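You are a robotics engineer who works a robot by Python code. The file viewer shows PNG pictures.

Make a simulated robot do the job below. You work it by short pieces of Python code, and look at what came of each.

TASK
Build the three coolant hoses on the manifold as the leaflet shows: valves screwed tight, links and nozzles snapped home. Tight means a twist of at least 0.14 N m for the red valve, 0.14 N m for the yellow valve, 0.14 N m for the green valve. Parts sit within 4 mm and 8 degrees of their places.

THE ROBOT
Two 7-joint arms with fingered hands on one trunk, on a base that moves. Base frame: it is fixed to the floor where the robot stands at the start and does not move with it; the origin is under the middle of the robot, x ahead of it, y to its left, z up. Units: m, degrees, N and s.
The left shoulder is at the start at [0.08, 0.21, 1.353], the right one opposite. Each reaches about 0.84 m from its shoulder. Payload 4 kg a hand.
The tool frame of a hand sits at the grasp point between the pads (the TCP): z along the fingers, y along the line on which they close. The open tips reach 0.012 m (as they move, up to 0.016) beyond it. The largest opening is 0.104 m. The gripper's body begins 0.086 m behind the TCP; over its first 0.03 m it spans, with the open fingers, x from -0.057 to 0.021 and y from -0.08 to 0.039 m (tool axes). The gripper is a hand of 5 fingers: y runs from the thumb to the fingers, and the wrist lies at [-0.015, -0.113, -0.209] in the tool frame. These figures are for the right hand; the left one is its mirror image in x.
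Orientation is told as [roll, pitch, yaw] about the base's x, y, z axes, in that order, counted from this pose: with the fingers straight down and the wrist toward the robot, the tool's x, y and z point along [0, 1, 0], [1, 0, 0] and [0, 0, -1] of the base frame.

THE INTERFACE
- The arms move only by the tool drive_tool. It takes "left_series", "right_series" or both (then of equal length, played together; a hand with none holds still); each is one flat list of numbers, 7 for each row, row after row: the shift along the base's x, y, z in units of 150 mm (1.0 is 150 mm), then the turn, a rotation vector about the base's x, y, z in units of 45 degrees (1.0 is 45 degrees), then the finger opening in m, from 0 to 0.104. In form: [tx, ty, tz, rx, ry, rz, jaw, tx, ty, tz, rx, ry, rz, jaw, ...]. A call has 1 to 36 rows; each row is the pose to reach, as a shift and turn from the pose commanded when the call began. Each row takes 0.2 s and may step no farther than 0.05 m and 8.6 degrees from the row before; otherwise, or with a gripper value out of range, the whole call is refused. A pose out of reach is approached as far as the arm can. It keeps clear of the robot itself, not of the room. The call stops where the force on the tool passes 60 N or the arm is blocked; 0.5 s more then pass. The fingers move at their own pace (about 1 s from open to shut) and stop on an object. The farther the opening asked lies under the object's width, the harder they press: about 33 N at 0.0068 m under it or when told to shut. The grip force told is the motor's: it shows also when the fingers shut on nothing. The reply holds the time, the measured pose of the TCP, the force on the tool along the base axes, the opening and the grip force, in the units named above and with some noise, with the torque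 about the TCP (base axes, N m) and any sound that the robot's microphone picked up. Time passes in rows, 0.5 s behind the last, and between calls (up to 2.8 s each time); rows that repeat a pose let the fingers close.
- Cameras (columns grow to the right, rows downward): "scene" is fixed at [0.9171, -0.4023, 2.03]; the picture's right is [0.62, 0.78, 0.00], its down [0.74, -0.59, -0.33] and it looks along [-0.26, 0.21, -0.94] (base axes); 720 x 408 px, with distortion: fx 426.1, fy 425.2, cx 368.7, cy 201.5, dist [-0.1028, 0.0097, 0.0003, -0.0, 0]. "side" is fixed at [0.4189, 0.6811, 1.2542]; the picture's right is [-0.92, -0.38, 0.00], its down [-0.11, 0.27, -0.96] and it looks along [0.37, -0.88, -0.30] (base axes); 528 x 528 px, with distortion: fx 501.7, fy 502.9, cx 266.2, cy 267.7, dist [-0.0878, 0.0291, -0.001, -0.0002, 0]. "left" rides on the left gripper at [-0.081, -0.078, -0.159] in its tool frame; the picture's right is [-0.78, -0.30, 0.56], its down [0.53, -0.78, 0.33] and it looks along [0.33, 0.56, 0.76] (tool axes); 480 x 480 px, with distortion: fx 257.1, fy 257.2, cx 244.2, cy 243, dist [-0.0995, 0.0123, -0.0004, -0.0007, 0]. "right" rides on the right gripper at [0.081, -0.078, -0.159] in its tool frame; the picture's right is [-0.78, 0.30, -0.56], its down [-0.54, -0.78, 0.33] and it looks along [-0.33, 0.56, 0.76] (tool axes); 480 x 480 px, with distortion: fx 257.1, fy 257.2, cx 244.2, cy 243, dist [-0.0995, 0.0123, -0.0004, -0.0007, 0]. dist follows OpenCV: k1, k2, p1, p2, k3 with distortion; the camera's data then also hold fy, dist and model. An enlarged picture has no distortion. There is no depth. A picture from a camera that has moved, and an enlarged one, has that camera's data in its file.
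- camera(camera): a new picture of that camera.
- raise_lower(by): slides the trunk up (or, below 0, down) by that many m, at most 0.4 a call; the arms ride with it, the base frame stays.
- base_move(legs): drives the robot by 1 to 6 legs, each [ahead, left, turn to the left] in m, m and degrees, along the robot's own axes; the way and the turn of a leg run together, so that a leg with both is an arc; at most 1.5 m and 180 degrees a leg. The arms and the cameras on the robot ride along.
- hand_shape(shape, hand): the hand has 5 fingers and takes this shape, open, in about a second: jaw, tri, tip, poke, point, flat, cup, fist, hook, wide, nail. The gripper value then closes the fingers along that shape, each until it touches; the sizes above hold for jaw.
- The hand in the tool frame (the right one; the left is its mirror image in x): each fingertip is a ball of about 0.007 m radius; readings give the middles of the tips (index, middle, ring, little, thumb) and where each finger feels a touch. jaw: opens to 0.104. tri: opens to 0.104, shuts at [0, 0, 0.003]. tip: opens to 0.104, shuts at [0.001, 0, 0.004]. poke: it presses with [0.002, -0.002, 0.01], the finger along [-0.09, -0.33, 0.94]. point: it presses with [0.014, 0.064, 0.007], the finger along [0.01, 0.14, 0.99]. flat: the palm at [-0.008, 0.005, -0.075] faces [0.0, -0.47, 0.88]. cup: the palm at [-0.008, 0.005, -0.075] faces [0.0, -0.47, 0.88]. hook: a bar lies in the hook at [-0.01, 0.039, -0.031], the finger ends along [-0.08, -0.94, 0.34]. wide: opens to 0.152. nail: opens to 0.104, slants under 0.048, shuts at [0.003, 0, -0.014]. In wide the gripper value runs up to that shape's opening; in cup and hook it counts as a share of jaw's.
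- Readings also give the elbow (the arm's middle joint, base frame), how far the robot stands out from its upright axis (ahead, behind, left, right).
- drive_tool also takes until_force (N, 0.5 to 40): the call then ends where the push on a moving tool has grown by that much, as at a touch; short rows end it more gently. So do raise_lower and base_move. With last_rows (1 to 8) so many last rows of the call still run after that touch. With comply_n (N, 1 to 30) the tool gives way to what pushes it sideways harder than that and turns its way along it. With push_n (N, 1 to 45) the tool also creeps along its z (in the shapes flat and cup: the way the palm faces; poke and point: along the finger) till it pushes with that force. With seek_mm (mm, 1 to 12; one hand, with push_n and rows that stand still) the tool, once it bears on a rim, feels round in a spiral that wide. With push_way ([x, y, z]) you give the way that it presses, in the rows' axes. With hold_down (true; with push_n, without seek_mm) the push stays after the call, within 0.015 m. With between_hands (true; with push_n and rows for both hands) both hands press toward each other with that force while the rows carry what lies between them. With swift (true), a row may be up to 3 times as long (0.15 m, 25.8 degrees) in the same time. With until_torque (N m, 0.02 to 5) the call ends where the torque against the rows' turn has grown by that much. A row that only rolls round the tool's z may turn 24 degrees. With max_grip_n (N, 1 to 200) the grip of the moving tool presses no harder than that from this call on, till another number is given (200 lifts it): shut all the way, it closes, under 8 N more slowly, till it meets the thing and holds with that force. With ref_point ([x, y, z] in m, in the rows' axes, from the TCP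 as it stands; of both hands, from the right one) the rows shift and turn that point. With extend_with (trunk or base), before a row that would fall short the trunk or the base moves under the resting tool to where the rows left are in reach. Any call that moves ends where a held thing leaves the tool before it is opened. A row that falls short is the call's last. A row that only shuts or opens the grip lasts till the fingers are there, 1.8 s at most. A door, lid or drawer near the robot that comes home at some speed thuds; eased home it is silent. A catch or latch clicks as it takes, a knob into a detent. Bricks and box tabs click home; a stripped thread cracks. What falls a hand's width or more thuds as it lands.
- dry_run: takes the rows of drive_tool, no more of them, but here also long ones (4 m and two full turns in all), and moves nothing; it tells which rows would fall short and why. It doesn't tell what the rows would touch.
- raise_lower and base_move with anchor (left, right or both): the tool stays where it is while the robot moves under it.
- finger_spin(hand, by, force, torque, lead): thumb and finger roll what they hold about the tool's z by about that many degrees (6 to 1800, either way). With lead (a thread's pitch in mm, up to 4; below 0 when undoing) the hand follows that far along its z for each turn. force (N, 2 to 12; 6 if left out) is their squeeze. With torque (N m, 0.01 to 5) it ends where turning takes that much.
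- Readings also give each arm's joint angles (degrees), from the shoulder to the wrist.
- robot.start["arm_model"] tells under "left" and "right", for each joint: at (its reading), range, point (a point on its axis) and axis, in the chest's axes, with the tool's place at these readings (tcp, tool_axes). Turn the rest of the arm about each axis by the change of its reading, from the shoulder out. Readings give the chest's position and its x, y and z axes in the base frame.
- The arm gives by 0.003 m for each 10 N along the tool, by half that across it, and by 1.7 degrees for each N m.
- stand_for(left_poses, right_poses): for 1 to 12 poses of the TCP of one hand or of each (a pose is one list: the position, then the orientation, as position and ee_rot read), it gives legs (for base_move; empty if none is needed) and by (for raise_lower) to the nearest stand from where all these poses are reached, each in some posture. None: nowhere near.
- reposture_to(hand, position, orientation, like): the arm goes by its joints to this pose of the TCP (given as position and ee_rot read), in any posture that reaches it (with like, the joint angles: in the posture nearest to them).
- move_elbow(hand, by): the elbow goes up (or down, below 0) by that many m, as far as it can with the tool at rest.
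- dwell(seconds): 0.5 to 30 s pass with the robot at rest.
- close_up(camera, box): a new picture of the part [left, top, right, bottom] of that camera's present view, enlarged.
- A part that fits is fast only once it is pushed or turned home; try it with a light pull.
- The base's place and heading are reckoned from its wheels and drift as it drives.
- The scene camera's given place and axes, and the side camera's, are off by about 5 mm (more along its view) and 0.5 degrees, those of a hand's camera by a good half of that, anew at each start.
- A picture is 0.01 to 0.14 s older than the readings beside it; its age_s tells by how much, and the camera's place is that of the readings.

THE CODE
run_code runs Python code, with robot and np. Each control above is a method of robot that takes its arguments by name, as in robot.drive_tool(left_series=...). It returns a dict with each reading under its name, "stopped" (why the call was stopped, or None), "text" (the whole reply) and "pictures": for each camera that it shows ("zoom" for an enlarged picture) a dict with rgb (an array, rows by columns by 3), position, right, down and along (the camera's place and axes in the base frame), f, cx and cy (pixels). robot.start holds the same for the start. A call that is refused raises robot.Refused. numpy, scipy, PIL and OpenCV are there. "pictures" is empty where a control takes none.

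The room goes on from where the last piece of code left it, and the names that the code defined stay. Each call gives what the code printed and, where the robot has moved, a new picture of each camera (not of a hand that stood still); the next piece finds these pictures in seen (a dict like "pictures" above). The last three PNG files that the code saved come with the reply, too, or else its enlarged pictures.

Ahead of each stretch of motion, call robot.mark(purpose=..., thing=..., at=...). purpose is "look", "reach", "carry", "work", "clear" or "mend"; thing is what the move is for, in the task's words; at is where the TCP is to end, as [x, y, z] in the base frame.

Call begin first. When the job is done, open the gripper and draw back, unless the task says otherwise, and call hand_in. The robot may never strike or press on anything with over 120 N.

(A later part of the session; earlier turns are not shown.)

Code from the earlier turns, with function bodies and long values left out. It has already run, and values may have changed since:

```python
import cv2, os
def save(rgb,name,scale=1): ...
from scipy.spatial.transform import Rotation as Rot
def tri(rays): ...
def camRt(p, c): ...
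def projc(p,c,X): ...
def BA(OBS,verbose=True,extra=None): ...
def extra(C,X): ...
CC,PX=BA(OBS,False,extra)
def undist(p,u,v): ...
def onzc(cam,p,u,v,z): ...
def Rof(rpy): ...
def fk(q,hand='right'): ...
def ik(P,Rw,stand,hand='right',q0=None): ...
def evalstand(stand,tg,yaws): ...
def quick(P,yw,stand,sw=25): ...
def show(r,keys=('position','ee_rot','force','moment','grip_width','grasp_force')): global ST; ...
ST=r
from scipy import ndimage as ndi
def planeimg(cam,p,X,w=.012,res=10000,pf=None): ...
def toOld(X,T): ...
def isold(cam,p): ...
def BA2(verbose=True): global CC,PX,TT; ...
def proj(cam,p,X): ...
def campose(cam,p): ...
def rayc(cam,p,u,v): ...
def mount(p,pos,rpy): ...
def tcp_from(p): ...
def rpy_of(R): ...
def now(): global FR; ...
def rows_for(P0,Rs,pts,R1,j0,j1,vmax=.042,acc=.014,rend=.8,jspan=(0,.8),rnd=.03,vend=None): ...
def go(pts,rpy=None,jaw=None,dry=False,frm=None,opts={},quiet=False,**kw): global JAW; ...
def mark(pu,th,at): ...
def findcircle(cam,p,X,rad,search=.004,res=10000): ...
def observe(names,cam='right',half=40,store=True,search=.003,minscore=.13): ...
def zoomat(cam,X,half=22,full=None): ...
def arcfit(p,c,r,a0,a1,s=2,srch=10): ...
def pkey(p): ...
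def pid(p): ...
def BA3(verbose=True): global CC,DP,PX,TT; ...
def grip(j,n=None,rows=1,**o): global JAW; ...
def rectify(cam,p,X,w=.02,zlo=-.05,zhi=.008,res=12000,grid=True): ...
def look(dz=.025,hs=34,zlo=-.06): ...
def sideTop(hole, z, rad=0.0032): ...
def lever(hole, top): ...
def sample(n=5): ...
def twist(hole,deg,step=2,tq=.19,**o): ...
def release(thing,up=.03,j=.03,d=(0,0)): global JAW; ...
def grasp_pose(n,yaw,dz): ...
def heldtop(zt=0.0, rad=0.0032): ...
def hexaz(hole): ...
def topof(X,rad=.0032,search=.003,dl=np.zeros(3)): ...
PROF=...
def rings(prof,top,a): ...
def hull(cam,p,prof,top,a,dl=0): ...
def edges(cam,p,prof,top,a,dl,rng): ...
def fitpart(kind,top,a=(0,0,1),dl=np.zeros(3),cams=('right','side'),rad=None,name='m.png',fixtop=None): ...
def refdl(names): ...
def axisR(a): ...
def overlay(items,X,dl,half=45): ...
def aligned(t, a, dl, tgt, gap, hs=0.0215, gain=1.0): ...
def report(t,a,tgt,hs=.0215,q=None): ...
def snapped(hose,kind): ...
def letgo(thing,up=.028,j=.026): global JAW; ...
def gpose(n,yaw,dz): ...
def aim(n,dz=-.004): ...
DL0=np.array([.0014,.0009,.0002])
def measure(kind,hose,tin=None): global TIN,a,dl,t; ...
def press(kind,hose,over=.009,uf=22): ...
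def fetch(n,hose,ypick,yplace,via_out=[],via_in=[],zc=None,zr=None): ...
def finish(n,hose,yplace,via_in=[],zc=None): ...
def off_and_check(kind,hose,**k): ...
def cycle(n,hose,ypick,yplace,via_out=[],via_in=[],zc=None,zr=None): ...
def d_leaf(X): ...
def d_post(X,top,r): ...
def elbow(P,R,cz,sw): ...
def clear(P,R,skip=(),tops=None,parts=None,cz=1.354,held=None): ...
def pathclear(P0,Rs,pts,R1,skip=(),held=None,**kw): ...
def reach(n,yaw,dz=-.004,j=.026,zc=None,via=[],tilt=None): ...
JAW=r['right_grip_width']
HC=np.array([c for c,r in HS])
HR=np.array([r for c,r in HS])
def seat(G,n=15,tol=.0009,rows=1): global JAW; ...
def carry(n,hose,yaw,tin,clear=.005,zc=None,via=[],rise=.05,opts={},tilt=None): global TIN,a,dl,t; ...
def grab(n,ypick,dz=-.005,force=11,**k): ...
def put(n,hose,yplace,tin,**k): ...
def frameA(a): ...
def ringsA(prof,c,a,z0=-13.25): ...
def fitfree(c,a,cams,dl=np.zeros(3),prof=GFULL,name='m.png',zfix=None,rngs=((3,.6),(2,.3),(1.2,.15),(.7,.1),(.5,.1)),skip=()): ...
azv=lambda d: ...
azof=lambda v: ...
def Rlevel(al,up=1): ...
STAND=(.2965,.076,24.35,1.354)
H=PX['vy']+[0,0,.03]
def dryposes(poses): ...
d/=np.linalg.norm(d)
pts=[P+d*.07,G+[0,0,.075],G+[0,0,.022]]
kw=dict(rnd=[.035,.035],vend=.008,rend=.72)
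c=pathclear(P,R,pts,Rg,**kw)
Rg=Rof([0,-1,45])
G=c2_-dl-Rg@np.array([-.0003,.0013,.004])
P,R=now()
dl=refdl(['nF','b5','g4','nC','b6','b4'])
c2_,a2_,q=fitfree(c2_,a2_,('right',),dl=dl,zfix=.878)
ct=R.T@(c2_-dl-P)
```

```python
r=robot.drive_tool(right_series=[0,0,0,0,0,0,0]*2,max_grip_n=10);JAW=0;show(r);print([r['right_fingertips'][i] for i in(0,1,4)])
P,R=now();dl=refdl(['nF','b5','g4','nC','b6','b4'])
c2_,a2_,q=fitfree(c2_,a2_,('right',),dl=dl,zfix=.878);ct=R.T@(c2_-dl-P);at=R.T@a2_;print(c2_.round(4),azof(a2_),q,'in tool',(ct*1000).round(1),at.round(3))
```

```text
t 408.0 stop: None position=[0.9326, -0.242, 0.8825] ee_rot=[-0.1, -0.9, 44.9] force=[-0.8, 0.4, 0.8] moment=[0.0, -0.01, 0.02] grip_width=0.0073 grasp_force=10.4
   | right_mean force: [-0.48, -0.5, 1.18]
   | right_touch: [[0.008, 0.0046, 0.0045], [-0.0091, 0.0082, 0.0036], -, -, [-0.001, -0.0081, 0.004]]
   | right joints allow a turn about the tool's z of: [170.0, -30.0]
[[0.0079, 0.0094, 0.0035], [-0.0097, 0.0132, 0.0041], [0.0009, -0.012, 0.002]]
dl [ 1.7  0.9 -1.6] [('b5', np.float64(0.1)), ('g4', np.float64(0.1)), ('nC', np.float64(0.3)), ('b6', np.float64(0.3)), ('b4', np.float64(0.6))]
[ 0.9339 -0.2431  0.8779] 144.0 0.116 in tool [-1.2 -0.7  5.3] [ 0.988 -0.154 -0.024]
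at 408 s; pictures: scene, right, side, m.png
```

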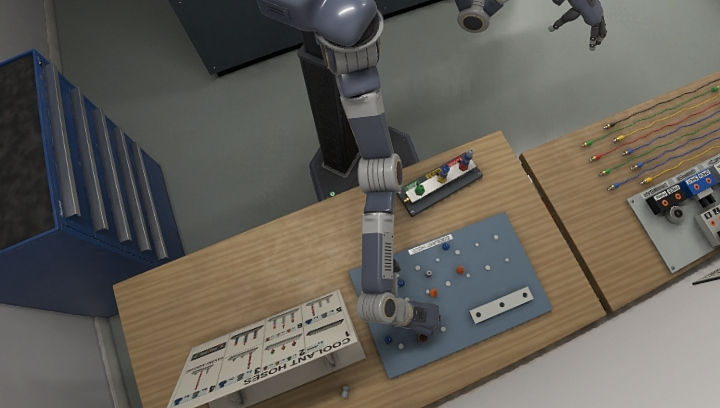

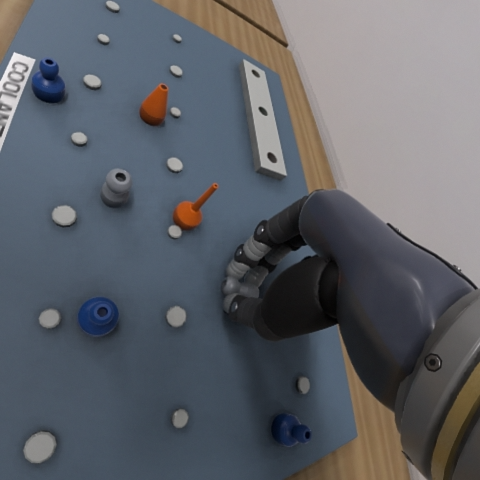

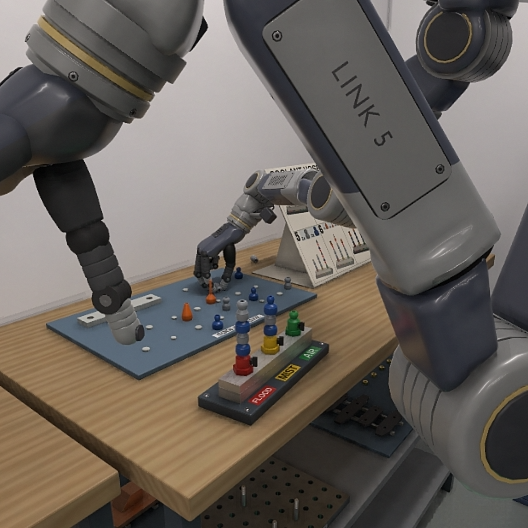

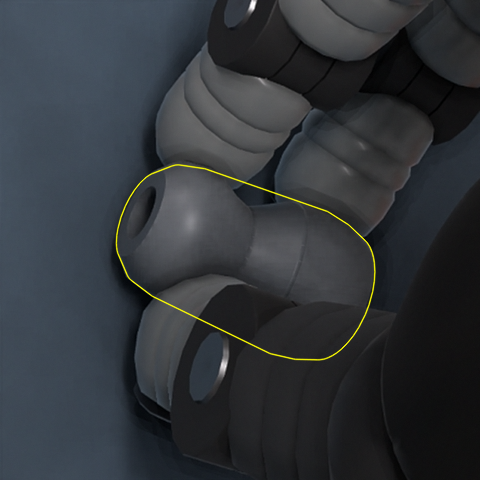

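```python
def rows_curve(P0,Rs,pts,Rkeys,n,jaw,rnd=.04):
    # smooth path through pts; Rkeys: [(time share, R)] blended by slerp
    from scipy.spatial.transform import Slerp
    P=[np.array(P0)]+[np.array(p,float) for p in pts];C=[P[0]]
    for i in range(1,len(P)-1):
        a_=P[i-1]-P[i];b_=P[i+1]-P[i];la,lb=np.linalg.norm(a_),np.linalg.norm(b_);rr=rnd[i-1] if hasattr(rnd,'__len__') else rnd
        A=P[i]+a_/la*min(rr,la/2);B=P[i]+b_/lb*min(rr,lb/2)
        for t_ in np.linspace(0,1,12): C.append((1-t_)**2*A+2*t_*(1-t_)*P[i]+t_*t_*B)
    C=np.array(C+[P[-1]]);s=np.r_[0,np.cumsum(np.linalg.norm(np.diff(C,axis=0),axis=1))]
    k=np.arange(n);v=np.minimum(np.minimum((k+.7)/3.5,(n-k-.3)/5),1);u=np.cumsum(v)/v.sum()
    keys=[(0,Rs)]+Rkeys
    if keys[-1][0]<1: keys.append((1,keys[-1][1]))
    sl=Slerp([k_[0] for k_ in keys],Rot.from_matrix(np.array([k_[1] for k_ in keys])))
    tt=(k+1)/n;tt=np.clip(tt,0,1);rv=(sl(tt)*Rot.from_matrix(Rs).inv()).as_rotvec()
    rs=np.vstack([np.zeros(3),rv,rv[-1]]);rv=.25*rs[:-2]+.5*rs[1:-1]+.25*rs[2:];rv[-1]=rs[-1]
    rows=np.array([[*((np.array([np.interp(u[i]*s[-1],s,C[:,d]) for d in range(3)])-P0)/.15),*(np.degrees(rv[i])/45),jaw] for i in range(n)])
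    st=np.linalg.norm(np.diff(np.vstack([np.zeros(3),rows[:,:3]]),axis=0),axis=1).max()*.15
    RR=Rot.from_rotvec(np.vstack([np.zeros(3),rv]));sa=np.degrees((RR[1:]*RR[:-1].inv()).magnitude().max())
    print('max step',round(st,3),round(sa,1));return rows
def rowsclear(P0,Rs,rows,skip=(),cz=None):
    res=[]
    for i,rw in enumerate(rows):
        P_=P0+rw[:3]*.15;R_=Rot.from_rotvec(np.radians(rw[3:6]*45)).as_matrix()@Rs
        res.append(clear(P_,R_,skip,cz=cz or ST['chest position'][2])[:3]+(round(float(((P_+HC@R_.T)[:,2]-HR).min()),3),))
    return res
def play(rows,**o):
    global JAW
    r=robot.drive_tool(right_series=[float(x) for x in np.ravel(rows)],**o);JAW=float(rows[-1][6]);show(r);P,R=now()
    print('   at',P.round(4),'q',r['right_joint angles'],'elbow',r['right_elbow'],'chest z',r['chest position'][2],'tips',[r['right_fingertips'][i] for i in(0,1,4)]);return r
P,R=now();R1=Rlevel(114);R1=axisR(R1@at).T@R1
H=PX['vy']-DL0+[0,0,.0137+.007]-R1@ct
rows=rows_curve(P,R,[P+[-.01,.012,.12],H+[.0,-.02,.045],H+[0,0,.012],H],[(.2,R),(.88,R1)],22,0,rnd=[.06,.04,.01])
print(rowsclear(P,R,rows));print(robot.dry_run(right_series=[float(x) for x in rows.ravel()])['text'])
```

```text
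max step 0.027 6.2
[(8, 'leaf', 20, 0.878), (13, 'leaf', 20, 0.891), (21, 'leaf', 20, 0.912), (30, 'leaf', 20, 0.939), (40, 'leaf', 20, 0.964), (50, 'leaf', 20, 0.984), (58, 'leaf', 20, 0.996), (64, 'leaf', 20, 1.001), (69, 'leaf', 20, 1.005), (76, 'leaf', 20, 1.009), (85, 'leaf', 20, 1.013), (95, 'leaf', 20, 1.017), (106, 'leaf', 20, 1.021), (111, 'vg', 10, 1.023), (96, 'vy', 10, 1.02), (75, 'vy', 25, 1.017), (57, 'vy', 25, 1.014), (43, 'vy', 25, 1.007), (28, 'vy', 25, 0.989), (15, 'vy', 25, 0.972), (7, 'vy', 25, 0.962), (3, 'vy', 25, 0.958)]
every row is in reach
right fingertips at the last pose, as now bent (base frame): [[0.698, 0.05, 1.021], [0.699, 0.05, 1.004], [0.704, -0.017, 0.993], [0.704, -0.024, 0.982], [0.677, 0.039, 1.017]]
at 408 s; pictures: scene, side
```

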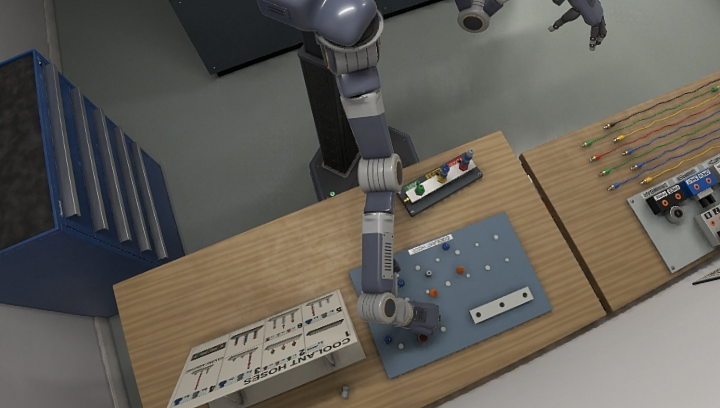

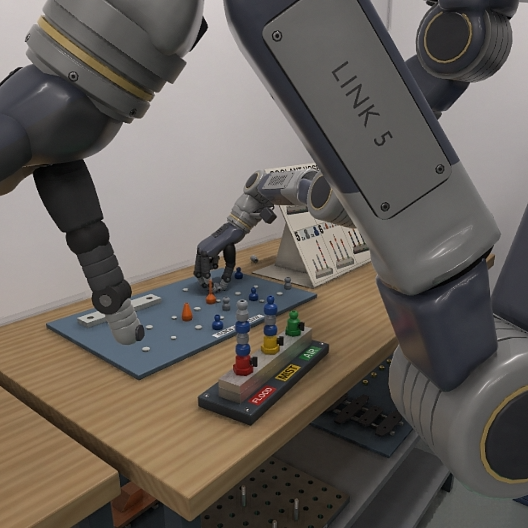

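```python
mark('mend','grey link',H-[0,0,.017])
r=play(rows)
P,R=now();dl=refdl(['vr','vg']);print(((P-H)*1000).round(1))
cc,aa,q=fitfree(P+dl+R@ct,R@at,('right','side'),dl=dl,name='a.png');print('centre',((cc-PX['vy'])*1000).round(1),'lean',np.degrees(aa[:2]).round(1),q)
t,a,q=fitpart('g',cc+aa*.01325,aa,dl=dl);report(t,a,PX['vy'],q=q)
```

```text
t 413.6 stop: None position=[0.6891, 0.0417, 1.0143] ee_rot=[88.4, 8.7, 23.9] force=[1.0, 0.1, 0.3] moment=[-0.01, -0.02, 0.0] grip_width=0.0082 grasp_force=10.2
   | right_touch: [[0.0084, 0.005, 0.0035], [-0.0081, 0.0068, 0.0029], -, -, [0.0002, -0.0086, 0.0044]]
   | right joints allow a turn about the tool's z of: [50.0, -50.0]
   at [0.6882 0.0432 1.0157] q [43.2, -6.8, 7.5, 86.2, 81.8, -102.3, -6.4] elbow [0.4015, -0.0634, 1.0569] chest z 1.3536 tips [[0.0095, 0.0098, 0.0032], [-0.0075, 0.0118, 0.0036], [0.0014, -0.0137, 0.0034]]
dl [ 2.5 -0.2 -0.4] [('vr', np.float64(0.2))]
[-0.2  2.6 -1.6]
centre [ 0.8  1.5 18.2] lean [-1.6 -2.1] 0.098
top [ 0.6  3.4 31.3] socket [0.9 2.6 9.8] lean [-0.8  2. ] lean in tool [56.6 -8.6] top in tool [11.6 -2.1  6.8] 0.048
at 414 s; pictures: scene, right, side, a.png, m.png
```

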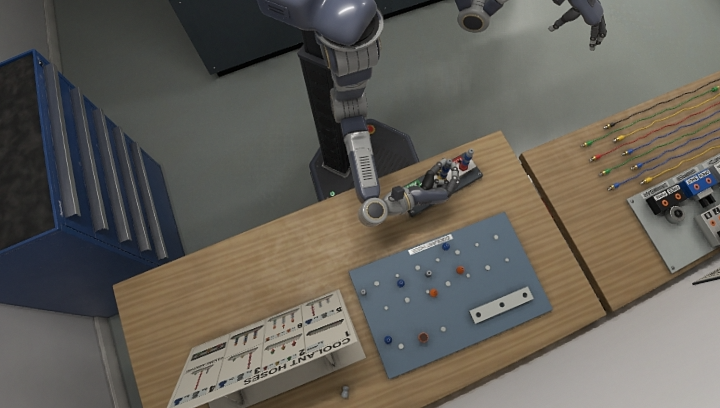

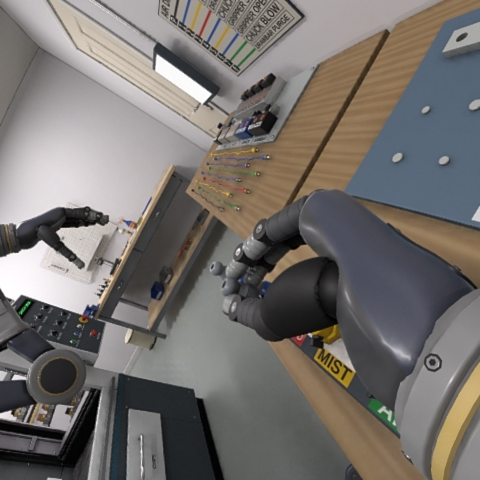

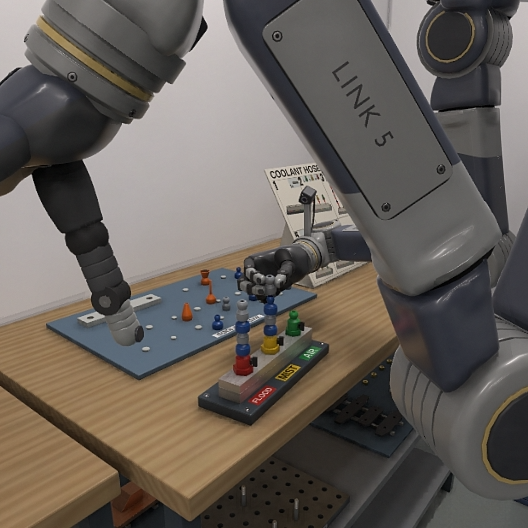

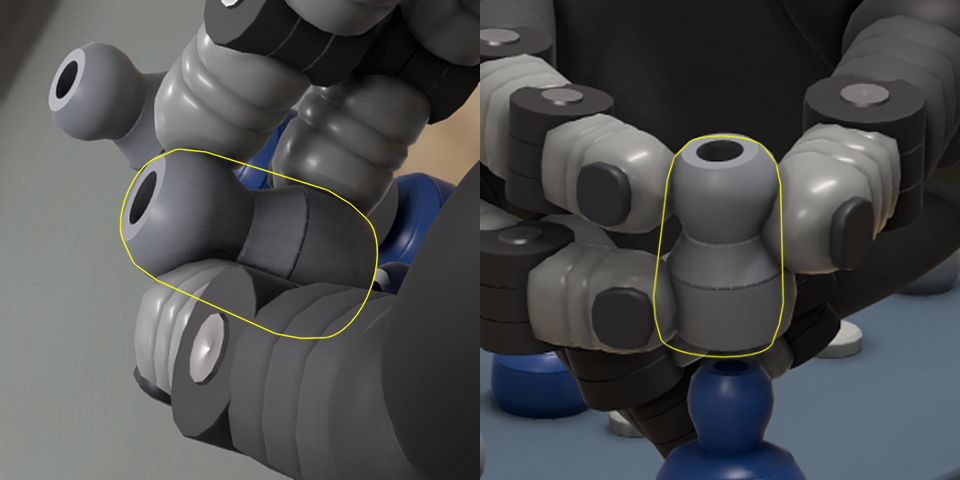

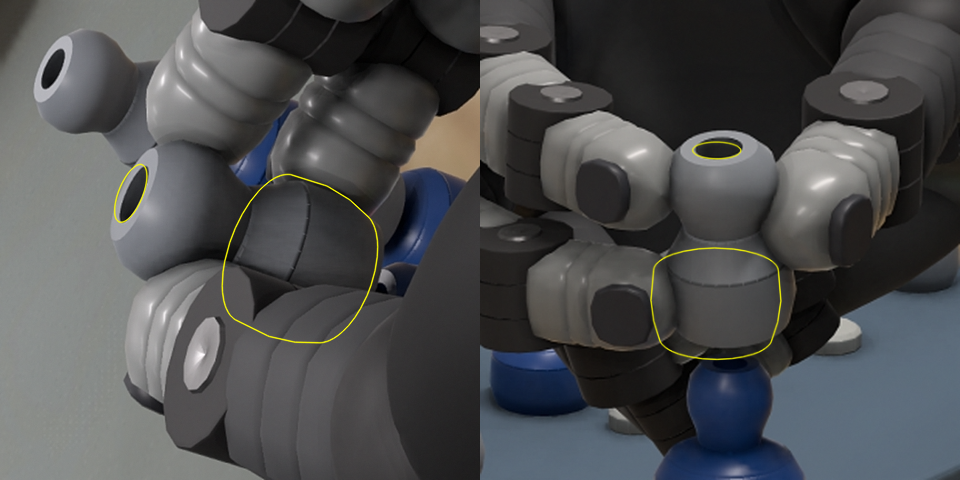

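```python
T0=PX['vy']+[0,0,.031]
zc=zoomat('scene',T0-[0,0,.01],14);zs=zoomat('side',T0,22)
Xc,sc,vc=findcircle('scene',zc,T0,.0032,.006);Xs,ss,vs=findcircle('side',zs,T0,.0032,.006)
Y,e=tri([rayc('scene',zc,*proj('scene',zc,Xc)),rayc('side',zs,*proj('side',zs,Xs))]);print(((Y-PX['vy'])*1000).round(1),e,sc,ss)
# the red hose's top as a check of the same pair
zc2=zoomat('scene',PX['vr'],14);zs2=zoomat('side',PX['vr'],22)
Xc2,_,_=findcircle('scene',zc2,PX['vr'],.0032,.004);Xs2,_,_=findcircle('side',zs2,PX['vr'],.0032,.004)
Y2,e2=tri([rayc('scene',zc2,*proj('scene',zc2,Xc2)),rayc('side',zs2,*proj('side',zs2,Xs2))]);print('red top',((Y2-PX['vr'])*1000).round(2),e2)
save(zc['rgb'],'a.png',2);save(rectify('side',zs,Y,zlo=-.05),'b.png')
```

```text
[ 0.8  2.6 31. ] [np.float64(7.533849394655142e-05), np.float64(7.533849394676677e-05)] 0.4086074578727861 0.32944510367756663
red top [ 0.18 -0.04 -0.05] [np.float64(3.525103427678199e-05), np.float64(3.525103427695419e-05)]
at 414 s; pictures: a.png, b.png
```

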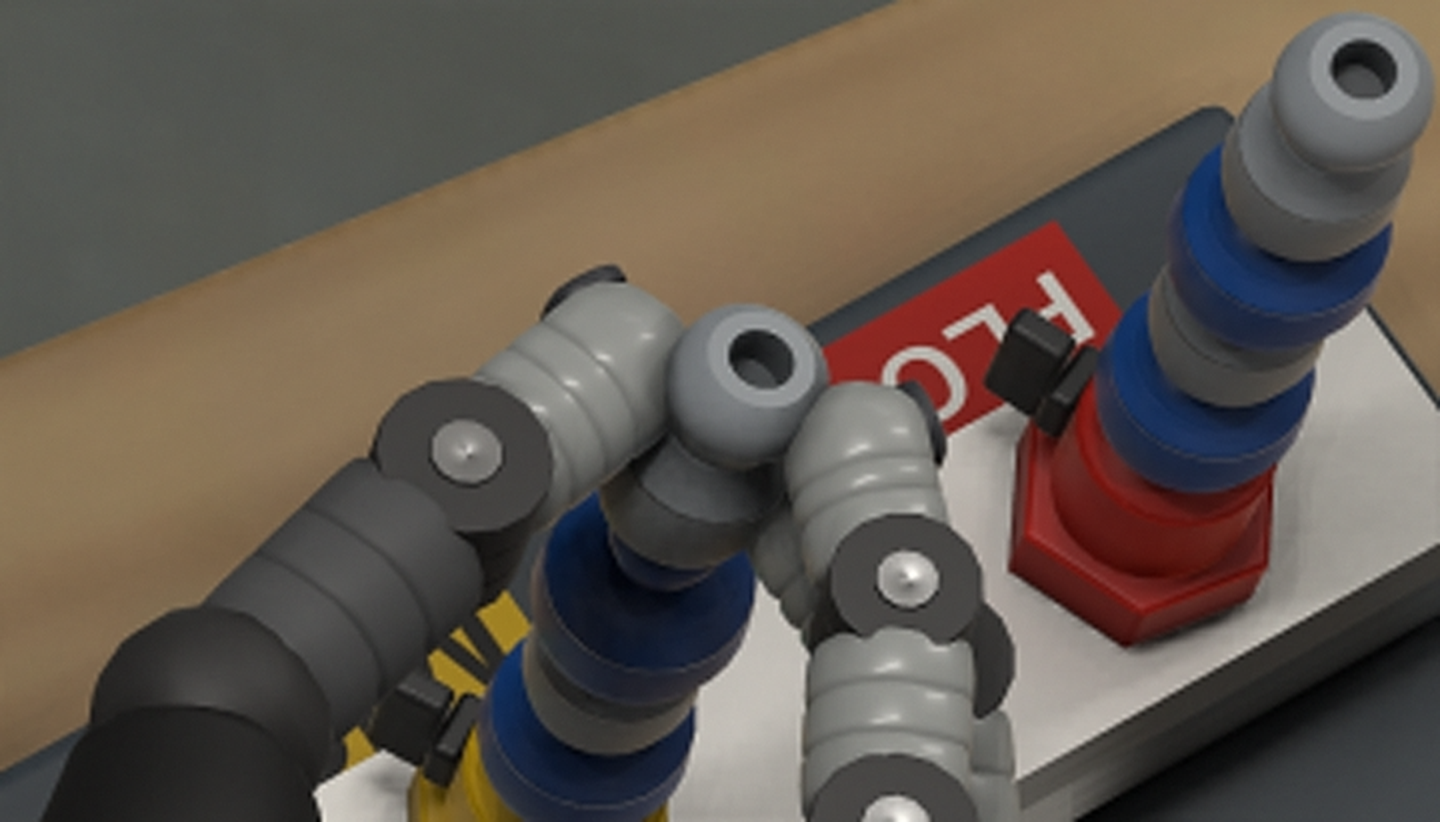

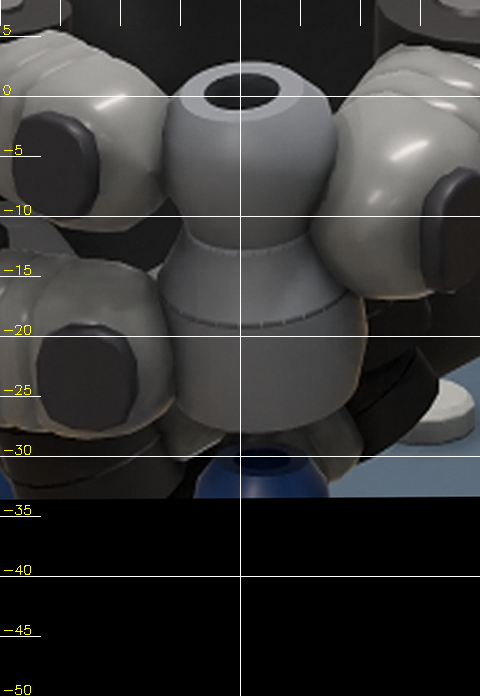

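```python
def groovefit(top,cams=('scene','side'),r=8.45,zg=-17.2,name='m.png',span=13):
    V=[]
    for cam in cams:
        p=zoomat(cam,top-[0,0,.014],{'scene':14,'side':22}[cam]);g=np.log(np.asarray(p['rgb']).astype(float).mean(2)+10)
        V.append((cam,p,ndi.gaussian_filter(g,2.2)-ndi.gaussian_filter(g,.7)))
    def ring(cam,p,a,dz=0):
        X=rings([(r,zg+dz)],top,a);Rc,tc=campose(cam,p);c=X.mean(0);v=tc-c;v-=a*(v@a);v/=np.linalg.norm(v)
        return proj(cam,p,X[(X-c)@v>.004])
    def sc(ax,ay):
        a=np.array([np.sin(np.radians(ax)),np.sin(np.radians(ay)),0]);a[2]=np.sqrt(1-a@a)
        return [np.clip(ndi.map_coordinates(d,ring(cam,p,a).T[::-1],order=1),-.05,.08).mean() for cam,p,d in V],a
    gr=np.arange(-span,span+.1,.5);S=np.array([[sc(x,y)[0] for y in gr] for x in gr]);S/=S.max((0,1));i,j=np.unravel_index(S.sum(2).argmax(),S.shape[:2])
    a=sc(gr[i],gr[j])[1];ims=[]
    for cam,p,d in V:
        im=np.ascontiguousarray(cv2.resize(np.asarray(p['rgb']).astype('uint8'),None,fx=2,fy=2,interpolation=cv2.INTER_CUBIC))
        cv2.polylines(im,[((hull(cam,p,PROF['g'],top,a)[0]*2+.5)*16).astype('int32')],True,(0,255,255),1,cv2.LINE_AA,4)
        for u in ring(cam,p,a)[::3]: cv2.circle(im,tuple(((u*2+.5)).astype(int).tolist()),1,(255,255,0),-1)
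        c=(proj(cam,p,top-a*.014)*2).astype(int);h_=170 if cam=='scene' else 340
        ims.append(cv2.resize(im[c[1]-h_:c[1]+h_,c[0]-h_:c[0]+h_],(600,600),interpolation=cv2.INTER_CUBIC))
    save(np.hstack(ims),name);return a,S[i,j].round(2)
a,sc_=groovefit(Y);t=Y;report(t,a,PX['vy'],q=sc_)
```

```text
top [ 0.8  2.6 31. ] socket [ 1.  -0.   9.6] lean [-0.5  7. ] lean in tool [56.7 -6.2] top in tool [11.2 -2.2  6. ] [1. 0.]
at 414 s; pictures: m.png
```

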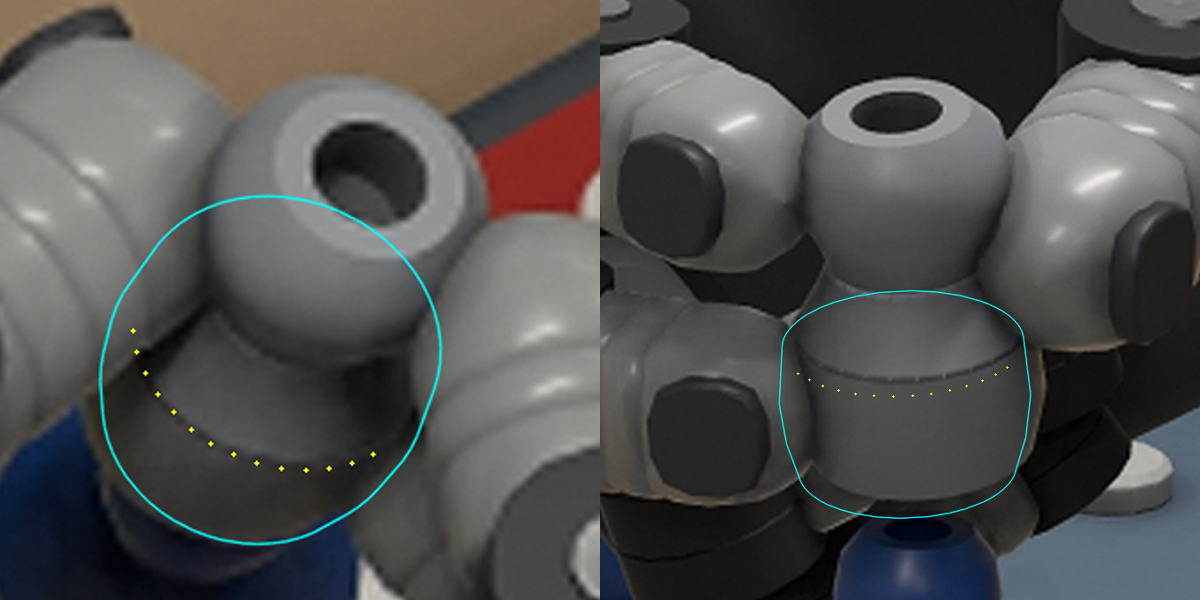

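```python
def top2(T0,rad=.0032):
    zc=zoomat('scene',T0,14);zs=zoomat('side',T0,22)
    Xc,sc,vc=findcircle('scene',zc,T0,rad,.006);Xs,ss,vs=findcircle('side',zs,T0,rad,.006)
    Y,e=tri([rayc('scene',zc,*proj('scene',zc,Xc)),rayc('side',zs,*proj('side',zs,Xs))]);return Y,round(e[0]*1000,2),round(sc,2),round(ss,2)
PROF['g']=[(8.45,-16.4),(8.75,-21.3),(8.4,-24.1),(7.6,-26.7)]
Y,*e=top2(Y);print(((Y-PX['vy'])*1000).round(2),e)
def lean2(top,a0,name='m.png',span=16):
    # lean from the socket's lower rim and groove in the scene and side pictures
    V=[]
    for cam in('scene','side'):
        p=zoomat(cam,top-[0,0,.014],{'scene':14,'side':22}[cam]);g=np.log(np.asarray(p['rgb']).astype(float)+10)
        e=np.sqrt(sum(ndi.gaussian_filter(g[...,c],.9,order=o)**2 for c in range(3) for o in((0,1),(1,0))));m=g.mean(2)
        V.append((cam,p,e,ndi.gaussian_filter(m,2.2)-ndi.gaussian_filter(m,.7)))
    def ring(cam,p,a,rz,lim=.004):
        X=rings([rz],top,a);Rc,tc=campose(cam,p);c=X.mean(0);v=tc-c;v-=a*(v@a);v/=np.linalg.norm(v);return proj(cam,p,X[(X-c)@v>lim])
    mk=lambda ax,ay:np.array([np.sin(np.radians(ax)),np.sin(np.radians(ay)),np.sqrt(1-np.sin(np.radians(ax))**2-np.sin(np.radians(ay))**2)])
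    at_=lambda im,uv:np.clip(ndi.map_coordinates(im,uv.T[::-1],order=1),-.1,.12).mean()
    gr=np.arange(-span,span+.1,.5);S=np.zeros((len(gr),len(gr),3))
    for i,x in enumerate(gr):
        for j,y in enumerate(gr):
            a=mk(x,y);(c0_,p0,e0,d0),(c1_,p1,e1,d1)=V
            pts,_,lv=hull(c0_,p0,PROF['g'],top,a)
            S[i,j]=at_(e0,ring(c0_,p0,a,(8.45,-16.4)))+at_(e0,pts[lv>=2]),at_(d1,ring(c1_,p1,a,(8.45,-16.4))),at_(e1,ring(c1_,p1,a,(7.6,-26.7)))
    S/=S.max((0,1));i,j=np.unravel_index((S@[2,1,.5]).argmax(),S.shape[:2]);a=mk(gr[i],gr[j]);ims=[]
    for cam,p,e,d in V:
        im=np.ascontiguousarray(cv2.resize(np.asarray(p['rgb']).astype('uint8'),None,fx=2,fy=2,interpolation=cv2.INTER_CUBIC))
        for u in list(ring(cam,p,a,(8.45,-16.4))[::3])+list(hull(cam,p,PROF['g'],top,a)[0]): cv2.circle(im,tuple(((u*2+1)).astype(int).tolist()),1,(255,255,0),-1)
        c=(proj(cam,p,top-a*.014)*2).astype(int);h_=170 if cam=='scene' else 340
        ims.append(cv2.resize(im[c[1]-h_:c[1]+h_,c[0]-h_:c[0]+h_],(520,520),interpolation=cv2.INTER_CUBIC))
    save(np.hstack(ims),name);return a,S[i,j].round(2)
a,sc_=lean2(Y,a);t=Y;report(t,a,PX['vy'],q=sc_)
```

```text
[ 0.78  2.59 31.01] [np.float64(0.04), np.float64(0.41), np.float64(0.32)]
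code78:18: RuntimeWarning: Mean of empty slice.
  at_=lambda im,uv:np.clip(ndi.map_coordinates(im,uv.T[::-1],order=1),-.1,.12).mean()
numpy/_core/_methods.py:144: RuntimeWarning: invalid value encountered in scalar divide
  ret = ret.dtype.type(ret / rcount)
top [ 0.8  2.6 31. ] socket [ 6.7  8.5 11.2] lean [-15.8 -15.8] lean in tool [ 48.8 -28.6] top in tool [11.2 -2.2  6. ] [ nan 0.22 0.39]
at 414 s; pictures: m.png
```

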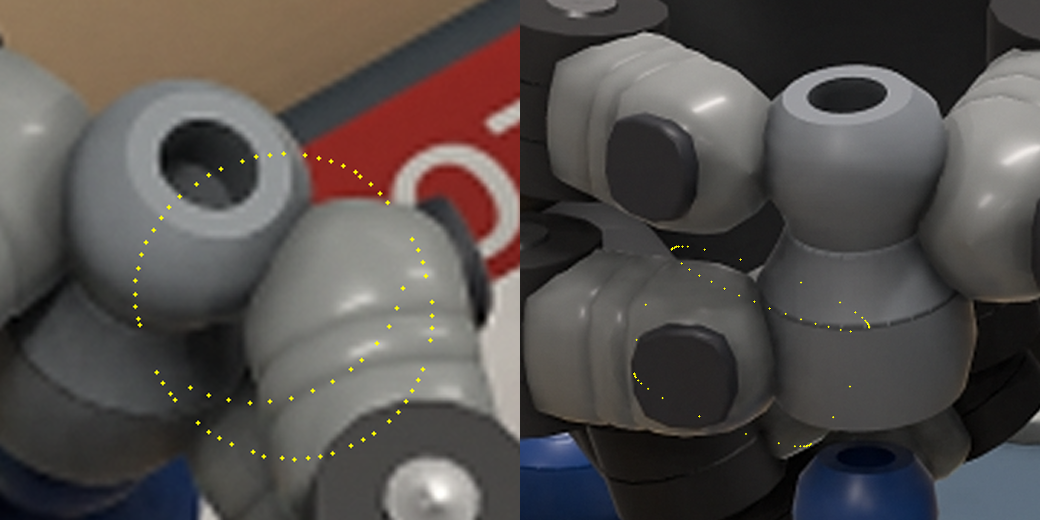

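```python
def lean2(top,name='m.png',span=14):
    V=[]
    for cam in('scene','side'):
        p=zoomat(cam,top-[0,0,.014],{'scene':14,'side':22}[cam]);g=np.log(np.asarray(p['rgb']).astype(float)+10)
        e=np.sqrt(sum(ndi.gaussian_filter(g[...,c],.9,order=o)**2 for c in range(3) for o in((0,1),(1,0))));m=g.mean(2)
        V.append((cam,p,e,ndi.gaussian_filter(m,2.2)-ndi.gaussian_filter(m,.7)))
    def ring(cam,p,a,rz,lim=.004):
        X=rings([rz],top,a);Rc,tc=campose(cam,p);c=X.mean(0);v=tc-c;v-=a*(v@a);v/=np.linalg.norm(v);return proj(cam,p,X[(X-c)@v>lim])
    mk=lambda ax,ay:np.array([np.sin(np.radians(ax)),np.sin(np.radians(ay)),np.sqrt(1-np.sin(np.radians(ax))**2-np.sin(np.radians(ay))**2)])
    at_=lambda im,uv:np.clip(ndi.map_coordinates(im,uv.T[::-1],order=1),-.1,.12).mean() if len(uv) else 0
    gr=np.arange(-span,span+.1,.5);S=np.zeros((len(gr),len(gr),3))
    for i,x in enumerate(gr):
        for j,y in enumerate(gr):
            a=mk(x,y);(c0_,p0,e0,d0),(c1_,p1,e1,d1)=V
            pts,_,lv=hull(c0_,p0,PROF['g'],top,a)
            S[i,j]=at_(e0,ring(c0_,p0,a,(8.45,-16.4)))+at_(e0,pts[lv>=2]),at_(d1,ring(c1_,p1,a,(8.45,-16.4))),at_(e1,ring(c1_,p1,a,(7.6,-26.7)))
    S/=S.max((0,1));i,j=np.unravel_index((S@[2,1,.5]).argmax(),S.shape[:2]);a=mk(gr[i],gr[j]);ims=[]
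    for cam,p,e,d in V:
        im=np.ascontiguousarray(cv2.resize(np.asarray(p['rgb']).astype('uint8'),None,fx=2,fy=2,interpolation=cv2.INTER_CUBIC))
        for u in list(ring(cam,p,a,(8.45,-16.4))[::3])+list(hull(cam,p,PROF['g'],top,a)[0]): cv2.circle(im,tuple(((u*2+1)).astype(int).tolist()),1 if cam=='scene' else 2,(255,255,0),-1)
        c=(proj(cam,p,top-a*.014)*2).astype(int);h_=170 if cam=='scene' else 340
        ims.append(cv2.resize(im[c[1]-h_:c[1]+h_,c[0]-h_:c[0]+h_],(520,520),interpolation=cv2.INTER_CUBIC))
    save(np.hstack(ims),name);return a,S[i,j].round(2)
a,sc_=lean2(Y);t=Y;report(t,a,PX['vy'],q=sc_)
```

```text
top [ 0.8  2.6 31. ] socket [ 0.8 -2.6 10.2] lean [ 0.  13.9] lean in tool [56.1 -2.8] top in tool [11.2 -2.2  6. ] [0.69 1.   0.97]
at 414 s; pictures: m.png
```

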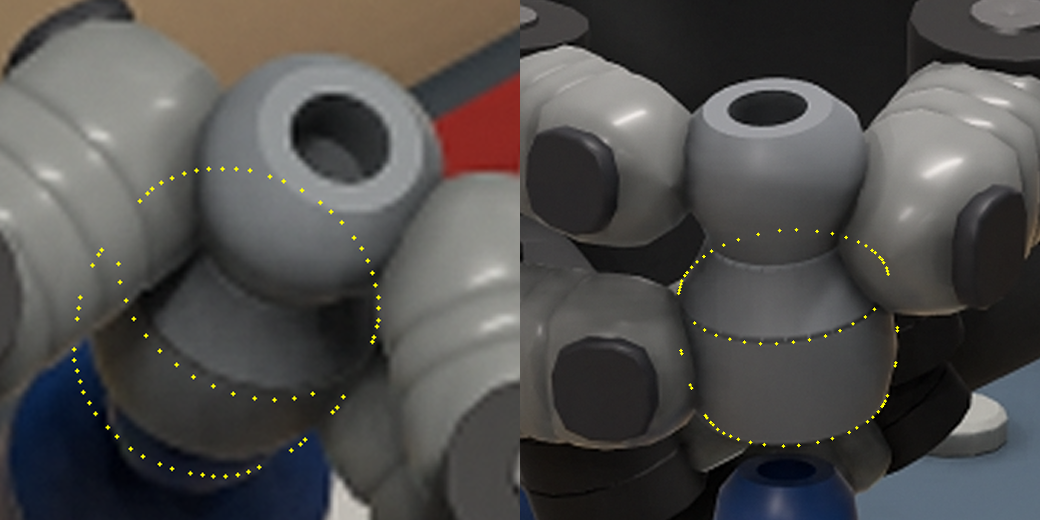

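```python
a=np.array([np.radians(.3),np.radians(11),1.]);a/=np.linalg.norm(a)
P,R=now();dl=np.array([.0018,.0005,-.0004])
best=None
for dyaw in(0,5,10):
    Pn,Rn=aligned(t,a,dl,PX['vy'],.0085);Rz=Rot.from_euler('z',dyaw,degrees=True).as_matrix()
    c_=PX['vy']-dl;Pn=c_+Rz@(Pn-c_);Rn=Rz@Rn
    print(dyaw,clear(Pn+dl-[0,0,.014],Rn,skip=('vy',)),((Pn+HC@Rn.T)[:,2]-HR).min().round(3));dryposes([(Pn,Rn),(Pn-[0,0,.02],Rn)])
    if dyaw==5: best=(Pn,Rn)
Pn,Rn=best
rows=rows_for(P,R,[Pn],Rn,0,0,acc=.0012,rend=1)
r=play(np.array(rows).reshape(-1,7))
Y,*e=top2(PX['vy']+[0,0,.030]);print(e)
a,sc_=lean2(Y,span=8);t=Y;now();report(t,a,PX['vy'],q=sc_)
```

```text
0 (16, 'vg', 17, np.float64(0.462)) 0.918
every row is in reach
5 (21, 'vg', 17, np.float64(0.472)) 0.918
every row is in reach
10 (26, 'vg', 17, np.float64(0.482)) 0.918
every row is in reach
t 414.4 stop: None position=[0.6902, 0.041, 1.0126] ee_rot=[98.2, 4.1, 30.1] force=[0.3, -1.1, -0.7] moment=[0.02, 0.0, -0.02] grip_width=0.0087 grasp_force=9.8
   | right_touch: [[0.0087, 0.0051, 0.0038], [-0.008, 0.0069, 0.0012], -, -, [-0.0001, -0.0094, 0.0036]]
   | right joints allow a turn about the tool's z of: [50.0, -40.0]
   at [0.6889 0.0418 1.0143] q [42.5, -1.7, 6.9, 73.0, 88.5, -107.9, -10.0] elbow [0.4273, -0.0745, 1.0556] chest z 1.3536 tips [[0.0095, 0.0098, 0.0032], [-0.0078, 0.0123, 0.0035], [0.0018, -0.0138, 0.0043]]
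[np.float64(0.06), np.float64(0.42), np.float64(0.41)]
top [ 1.4 -1.8 31. ] socket [ 0.8 -2.   9.5] lean [1.5 0.5] lean in tool [56.7 -2.7] top in tool [12.  -2.2  4.6] [0.96 0.91 0.67]
at 414 s; pictures: scene, right, side, m.png
```

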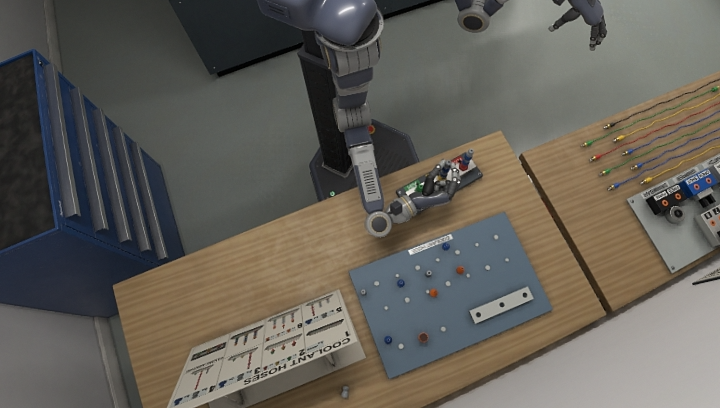

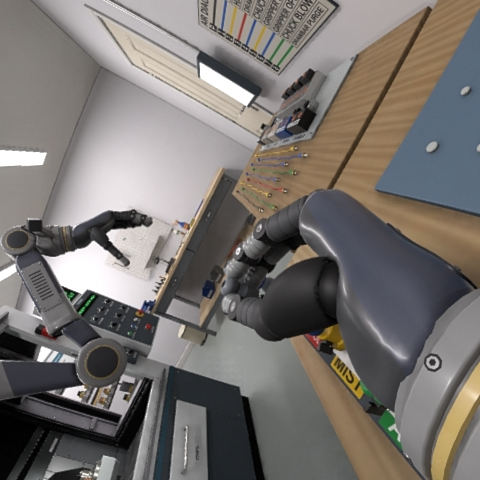

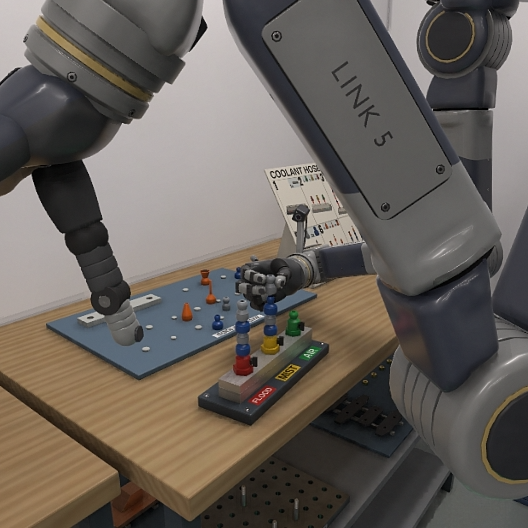

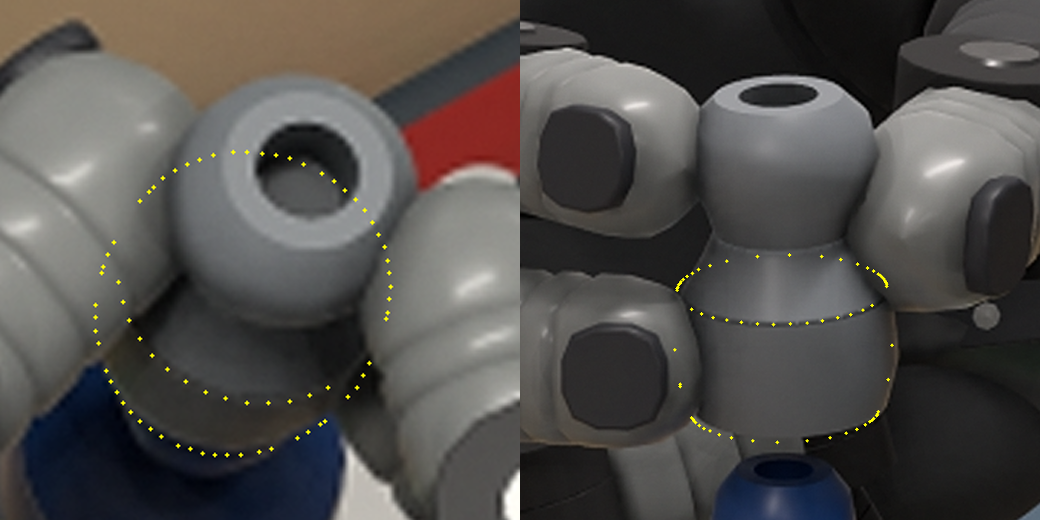

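```python
def press2(hose,over=.007,uf=19,grip=13):
    global t,a
    P,R=now();Pn,Rn=aligned(t,a,dl,PX[hose],.006)
    rv=np.degrees(Rot.from_matrix(Rn@R.T).as_rotvec())/45;d=Pn-P;rows=[]
    for u,w in((.65,.3),(1,.65),(1,1)): rows+=[d[0]*u/.15,d[1]*u/.15,d[2]*w/.15,*(rv*u),0]
    n=int(np.ceil((.0105+over)/.0025))
    for i in range(n): rows+=[d[0]/.15,d[1]/.15,(d[2]-(.0105+over)*(i+1)/n)/.15,*rv,0]
    mark('work','grey link',Pn-[0,0,.0105])
    r=robot.drive_tool(right_series=[float(x) for x in rows],until_force=uf,max_grip_n=grip);show(r)
    Y,*e=top2(PX[hose]+[0,0,.018]);a,sc_=lean2(Y,span=8);t=Y;now();report(t,a,PX[hose],q=(e,sc_))
    return 'snap' in r['text']
press2('vy')
```

```text
t 416.9 stop: None position=[0.6888, 0.0428, 0.995] ee_rot=[98.1, 2.4, 30.0] force=[-0.1, -1.0, 8.9] moment=[0.01, 0.02, 0.0] grip_width=0.0071 grasp_force=13.0
   | right_touch: [[0.0102, 0.005, 0.0046], [-0.0077, 0.0065, 0.0031], -, -, [0.0026, -0.0094, 0.0037]]
   | right joints allow a turn about the tool's z of: [60.0, -30.0]
   | heard: snap
top [-0.2  0.7 16.9] socket [-0.2  0.5 -4.6] lean [0.  0.5] lean in tool [56.6 -2.1] top in tool [15.6 -1.8  6.2] ([np.float64(0.08), np.float64(0.42), np.float64(0.47)], array([0.98, 0.94, 0.91]))
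at 417 s; pictures: scene, right, side, m.png
```

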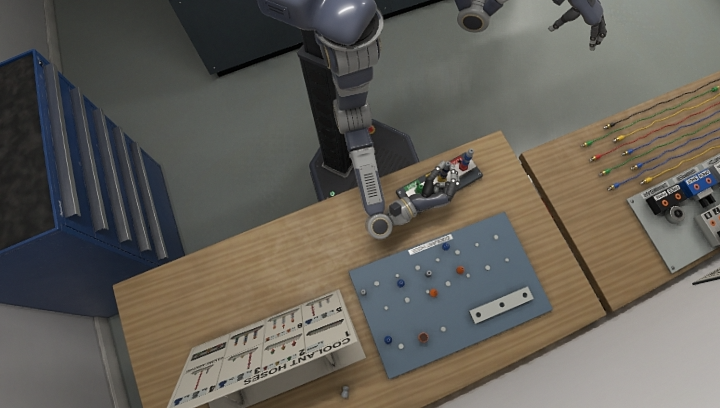

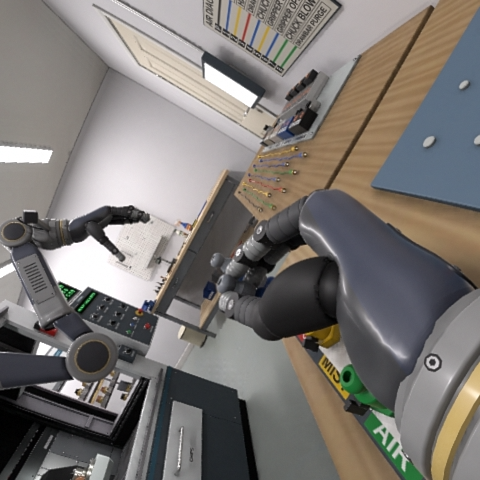

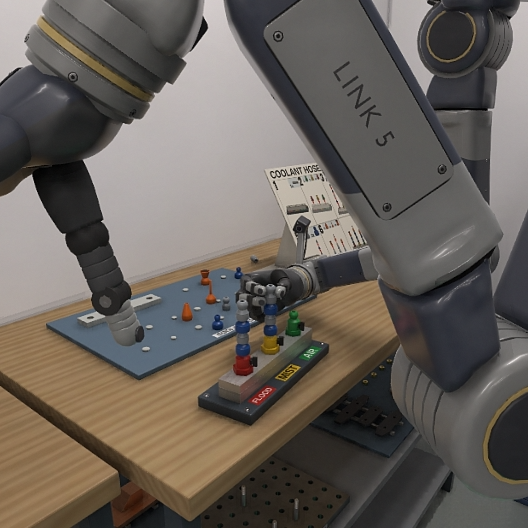

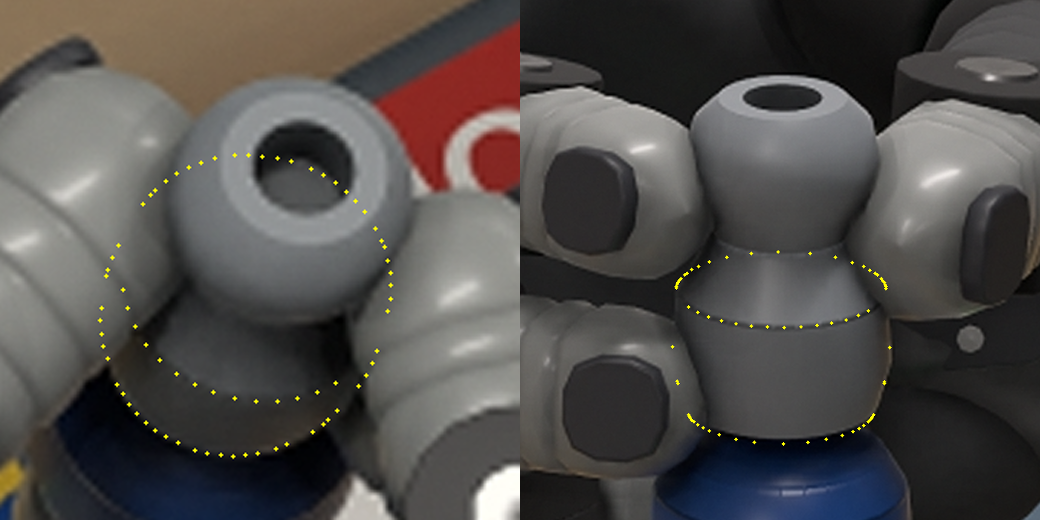

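```python
snapped('vy','g')
def letgo_level(j=.029,back=.03,up=.03):
    global JAW
    P,R=now();un=max(ST['right_force'][2],0)*.0004;b=-R[:,2]*[1,1,0];b/=np.linalg.norm(b);T=b*back+[0,0,up+un];mark('clear','grey link',P+T)
    rows=[[0,0,un/.15,0,0,0,0],[0,0,un/.15,0,0,0,j]]
    for u,w in((.2,.08),(.55,.35),(.87,.75),(1,1)): rows.append([*((b*back*u+[0,0,un+up*w])/.15),0,0,0,j])
    print(rowsclear(P,R,np.array(rows),skip=('vy',))[-3:]);play(rows)
letgo_level()
print('top',sideTop('hY',PX['vy'][2]),(PX['vy'][2]-PX['hY'][2])*1000)
P,R=now();G,Rg=gpose('b4',-38,-.0025);G=G-DL0
print([(y,clear(*gpose('b4',y,-.003),skip=('b4',))[:3]) for y in(-50,-40,-30)])
rows=rows_curve(P,R,[P+[.035,-.05,.035],G+[0,0,.1],G],[(.08,R),(.72,Rg)],24,JAW,rnd=[.03,.06])
print(rowsclear(P,R,rows,skip=('b4',)));print(robot.dry_run(right_series=[float(x) for x in rows.ravel()])['text'])
```

```text
[(30, 'vg', 5, 0.912), (38, 'vg', 5, 0.924), (44, 'vg', 5, 0.932)]
t 419.4 stop: None position=[0.7045, 0.0178, 1.0249] ee_rot=[97.9, 2.9, 30.1] force=[-0.3, 0.3, 0.2] moment=[0.0, -0.01, -0.01] grip_width=0.0283 grasp_force=0.0
   | right joints allow a turn about the tool's z of: [40.0, -30.0]
   at [0.7041 0.017  1.026 ] q [44.0, 2.4, 9.0, 71.4, 88.2, -111.5, -8.8] elbow [0.447, -0.0796, 1.0535] chest z 1.353 tips [[0.0091, 0.0218, 0.0039], [-0.0089, 0.0204, 0.0039], [0.0002, -0.0229, 0.0034]]
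top (np.float64(106.26), -0.09, np.float64(0.46)) 106.26999999999987
[(-50, (43, 'leaf', 17)), (-40, (35, 'leaf', 17)), (-30, (23, 'leaf', 18))]
max step 0.026 7.5
[(19, 'vy', 25, 0.933), (31, 'vy', 25, 0.947), (51, 'vy', 25, 0.978), (78, 'vy', 25, 1.0), (101, 'vy', 10, 1.008), (121, 'vy', 10, 1.01), (128, 'g4', 6, 1.013), (127, 'b5', 6, 1.016), (124, 'b5', 6, 1.016), (116, 'nN', 26, 1.011), (104, 'leaf', 15, 1.007), (90, 'leaf', 15, 1.004), (75, 'leaf', 9, 1.0), (60, 'leaf', 9, 0.997), (47, 'leaf', 9, 0.994), (37, 'leaf', 9, 0.991), (29, 'leaf', 9, 0.986), (22, 'leaf', 15, 0.972), (21, 'leaf', 15, 0.95), (24, 'leaf', 17, 0.926), (26, 'leaf', 17, 0.906), (29, 'leaf', 17, 0.892), (31, 'leaf', 17, 0.884), (32, 'leaf', 18, 0.88)]
every row is in reach
right fingertips at the last pose, as now bent (base frame): [[0.95, -0.356, 0.891], [0.938, -0.369, 0.891], [0.902, -0.362, 0.949], [0.895, -0.37, 0.955], [0.909, -0.335, 0.889]]
at 419 s; pictures: scene, right, side, 822_zoom.png
```

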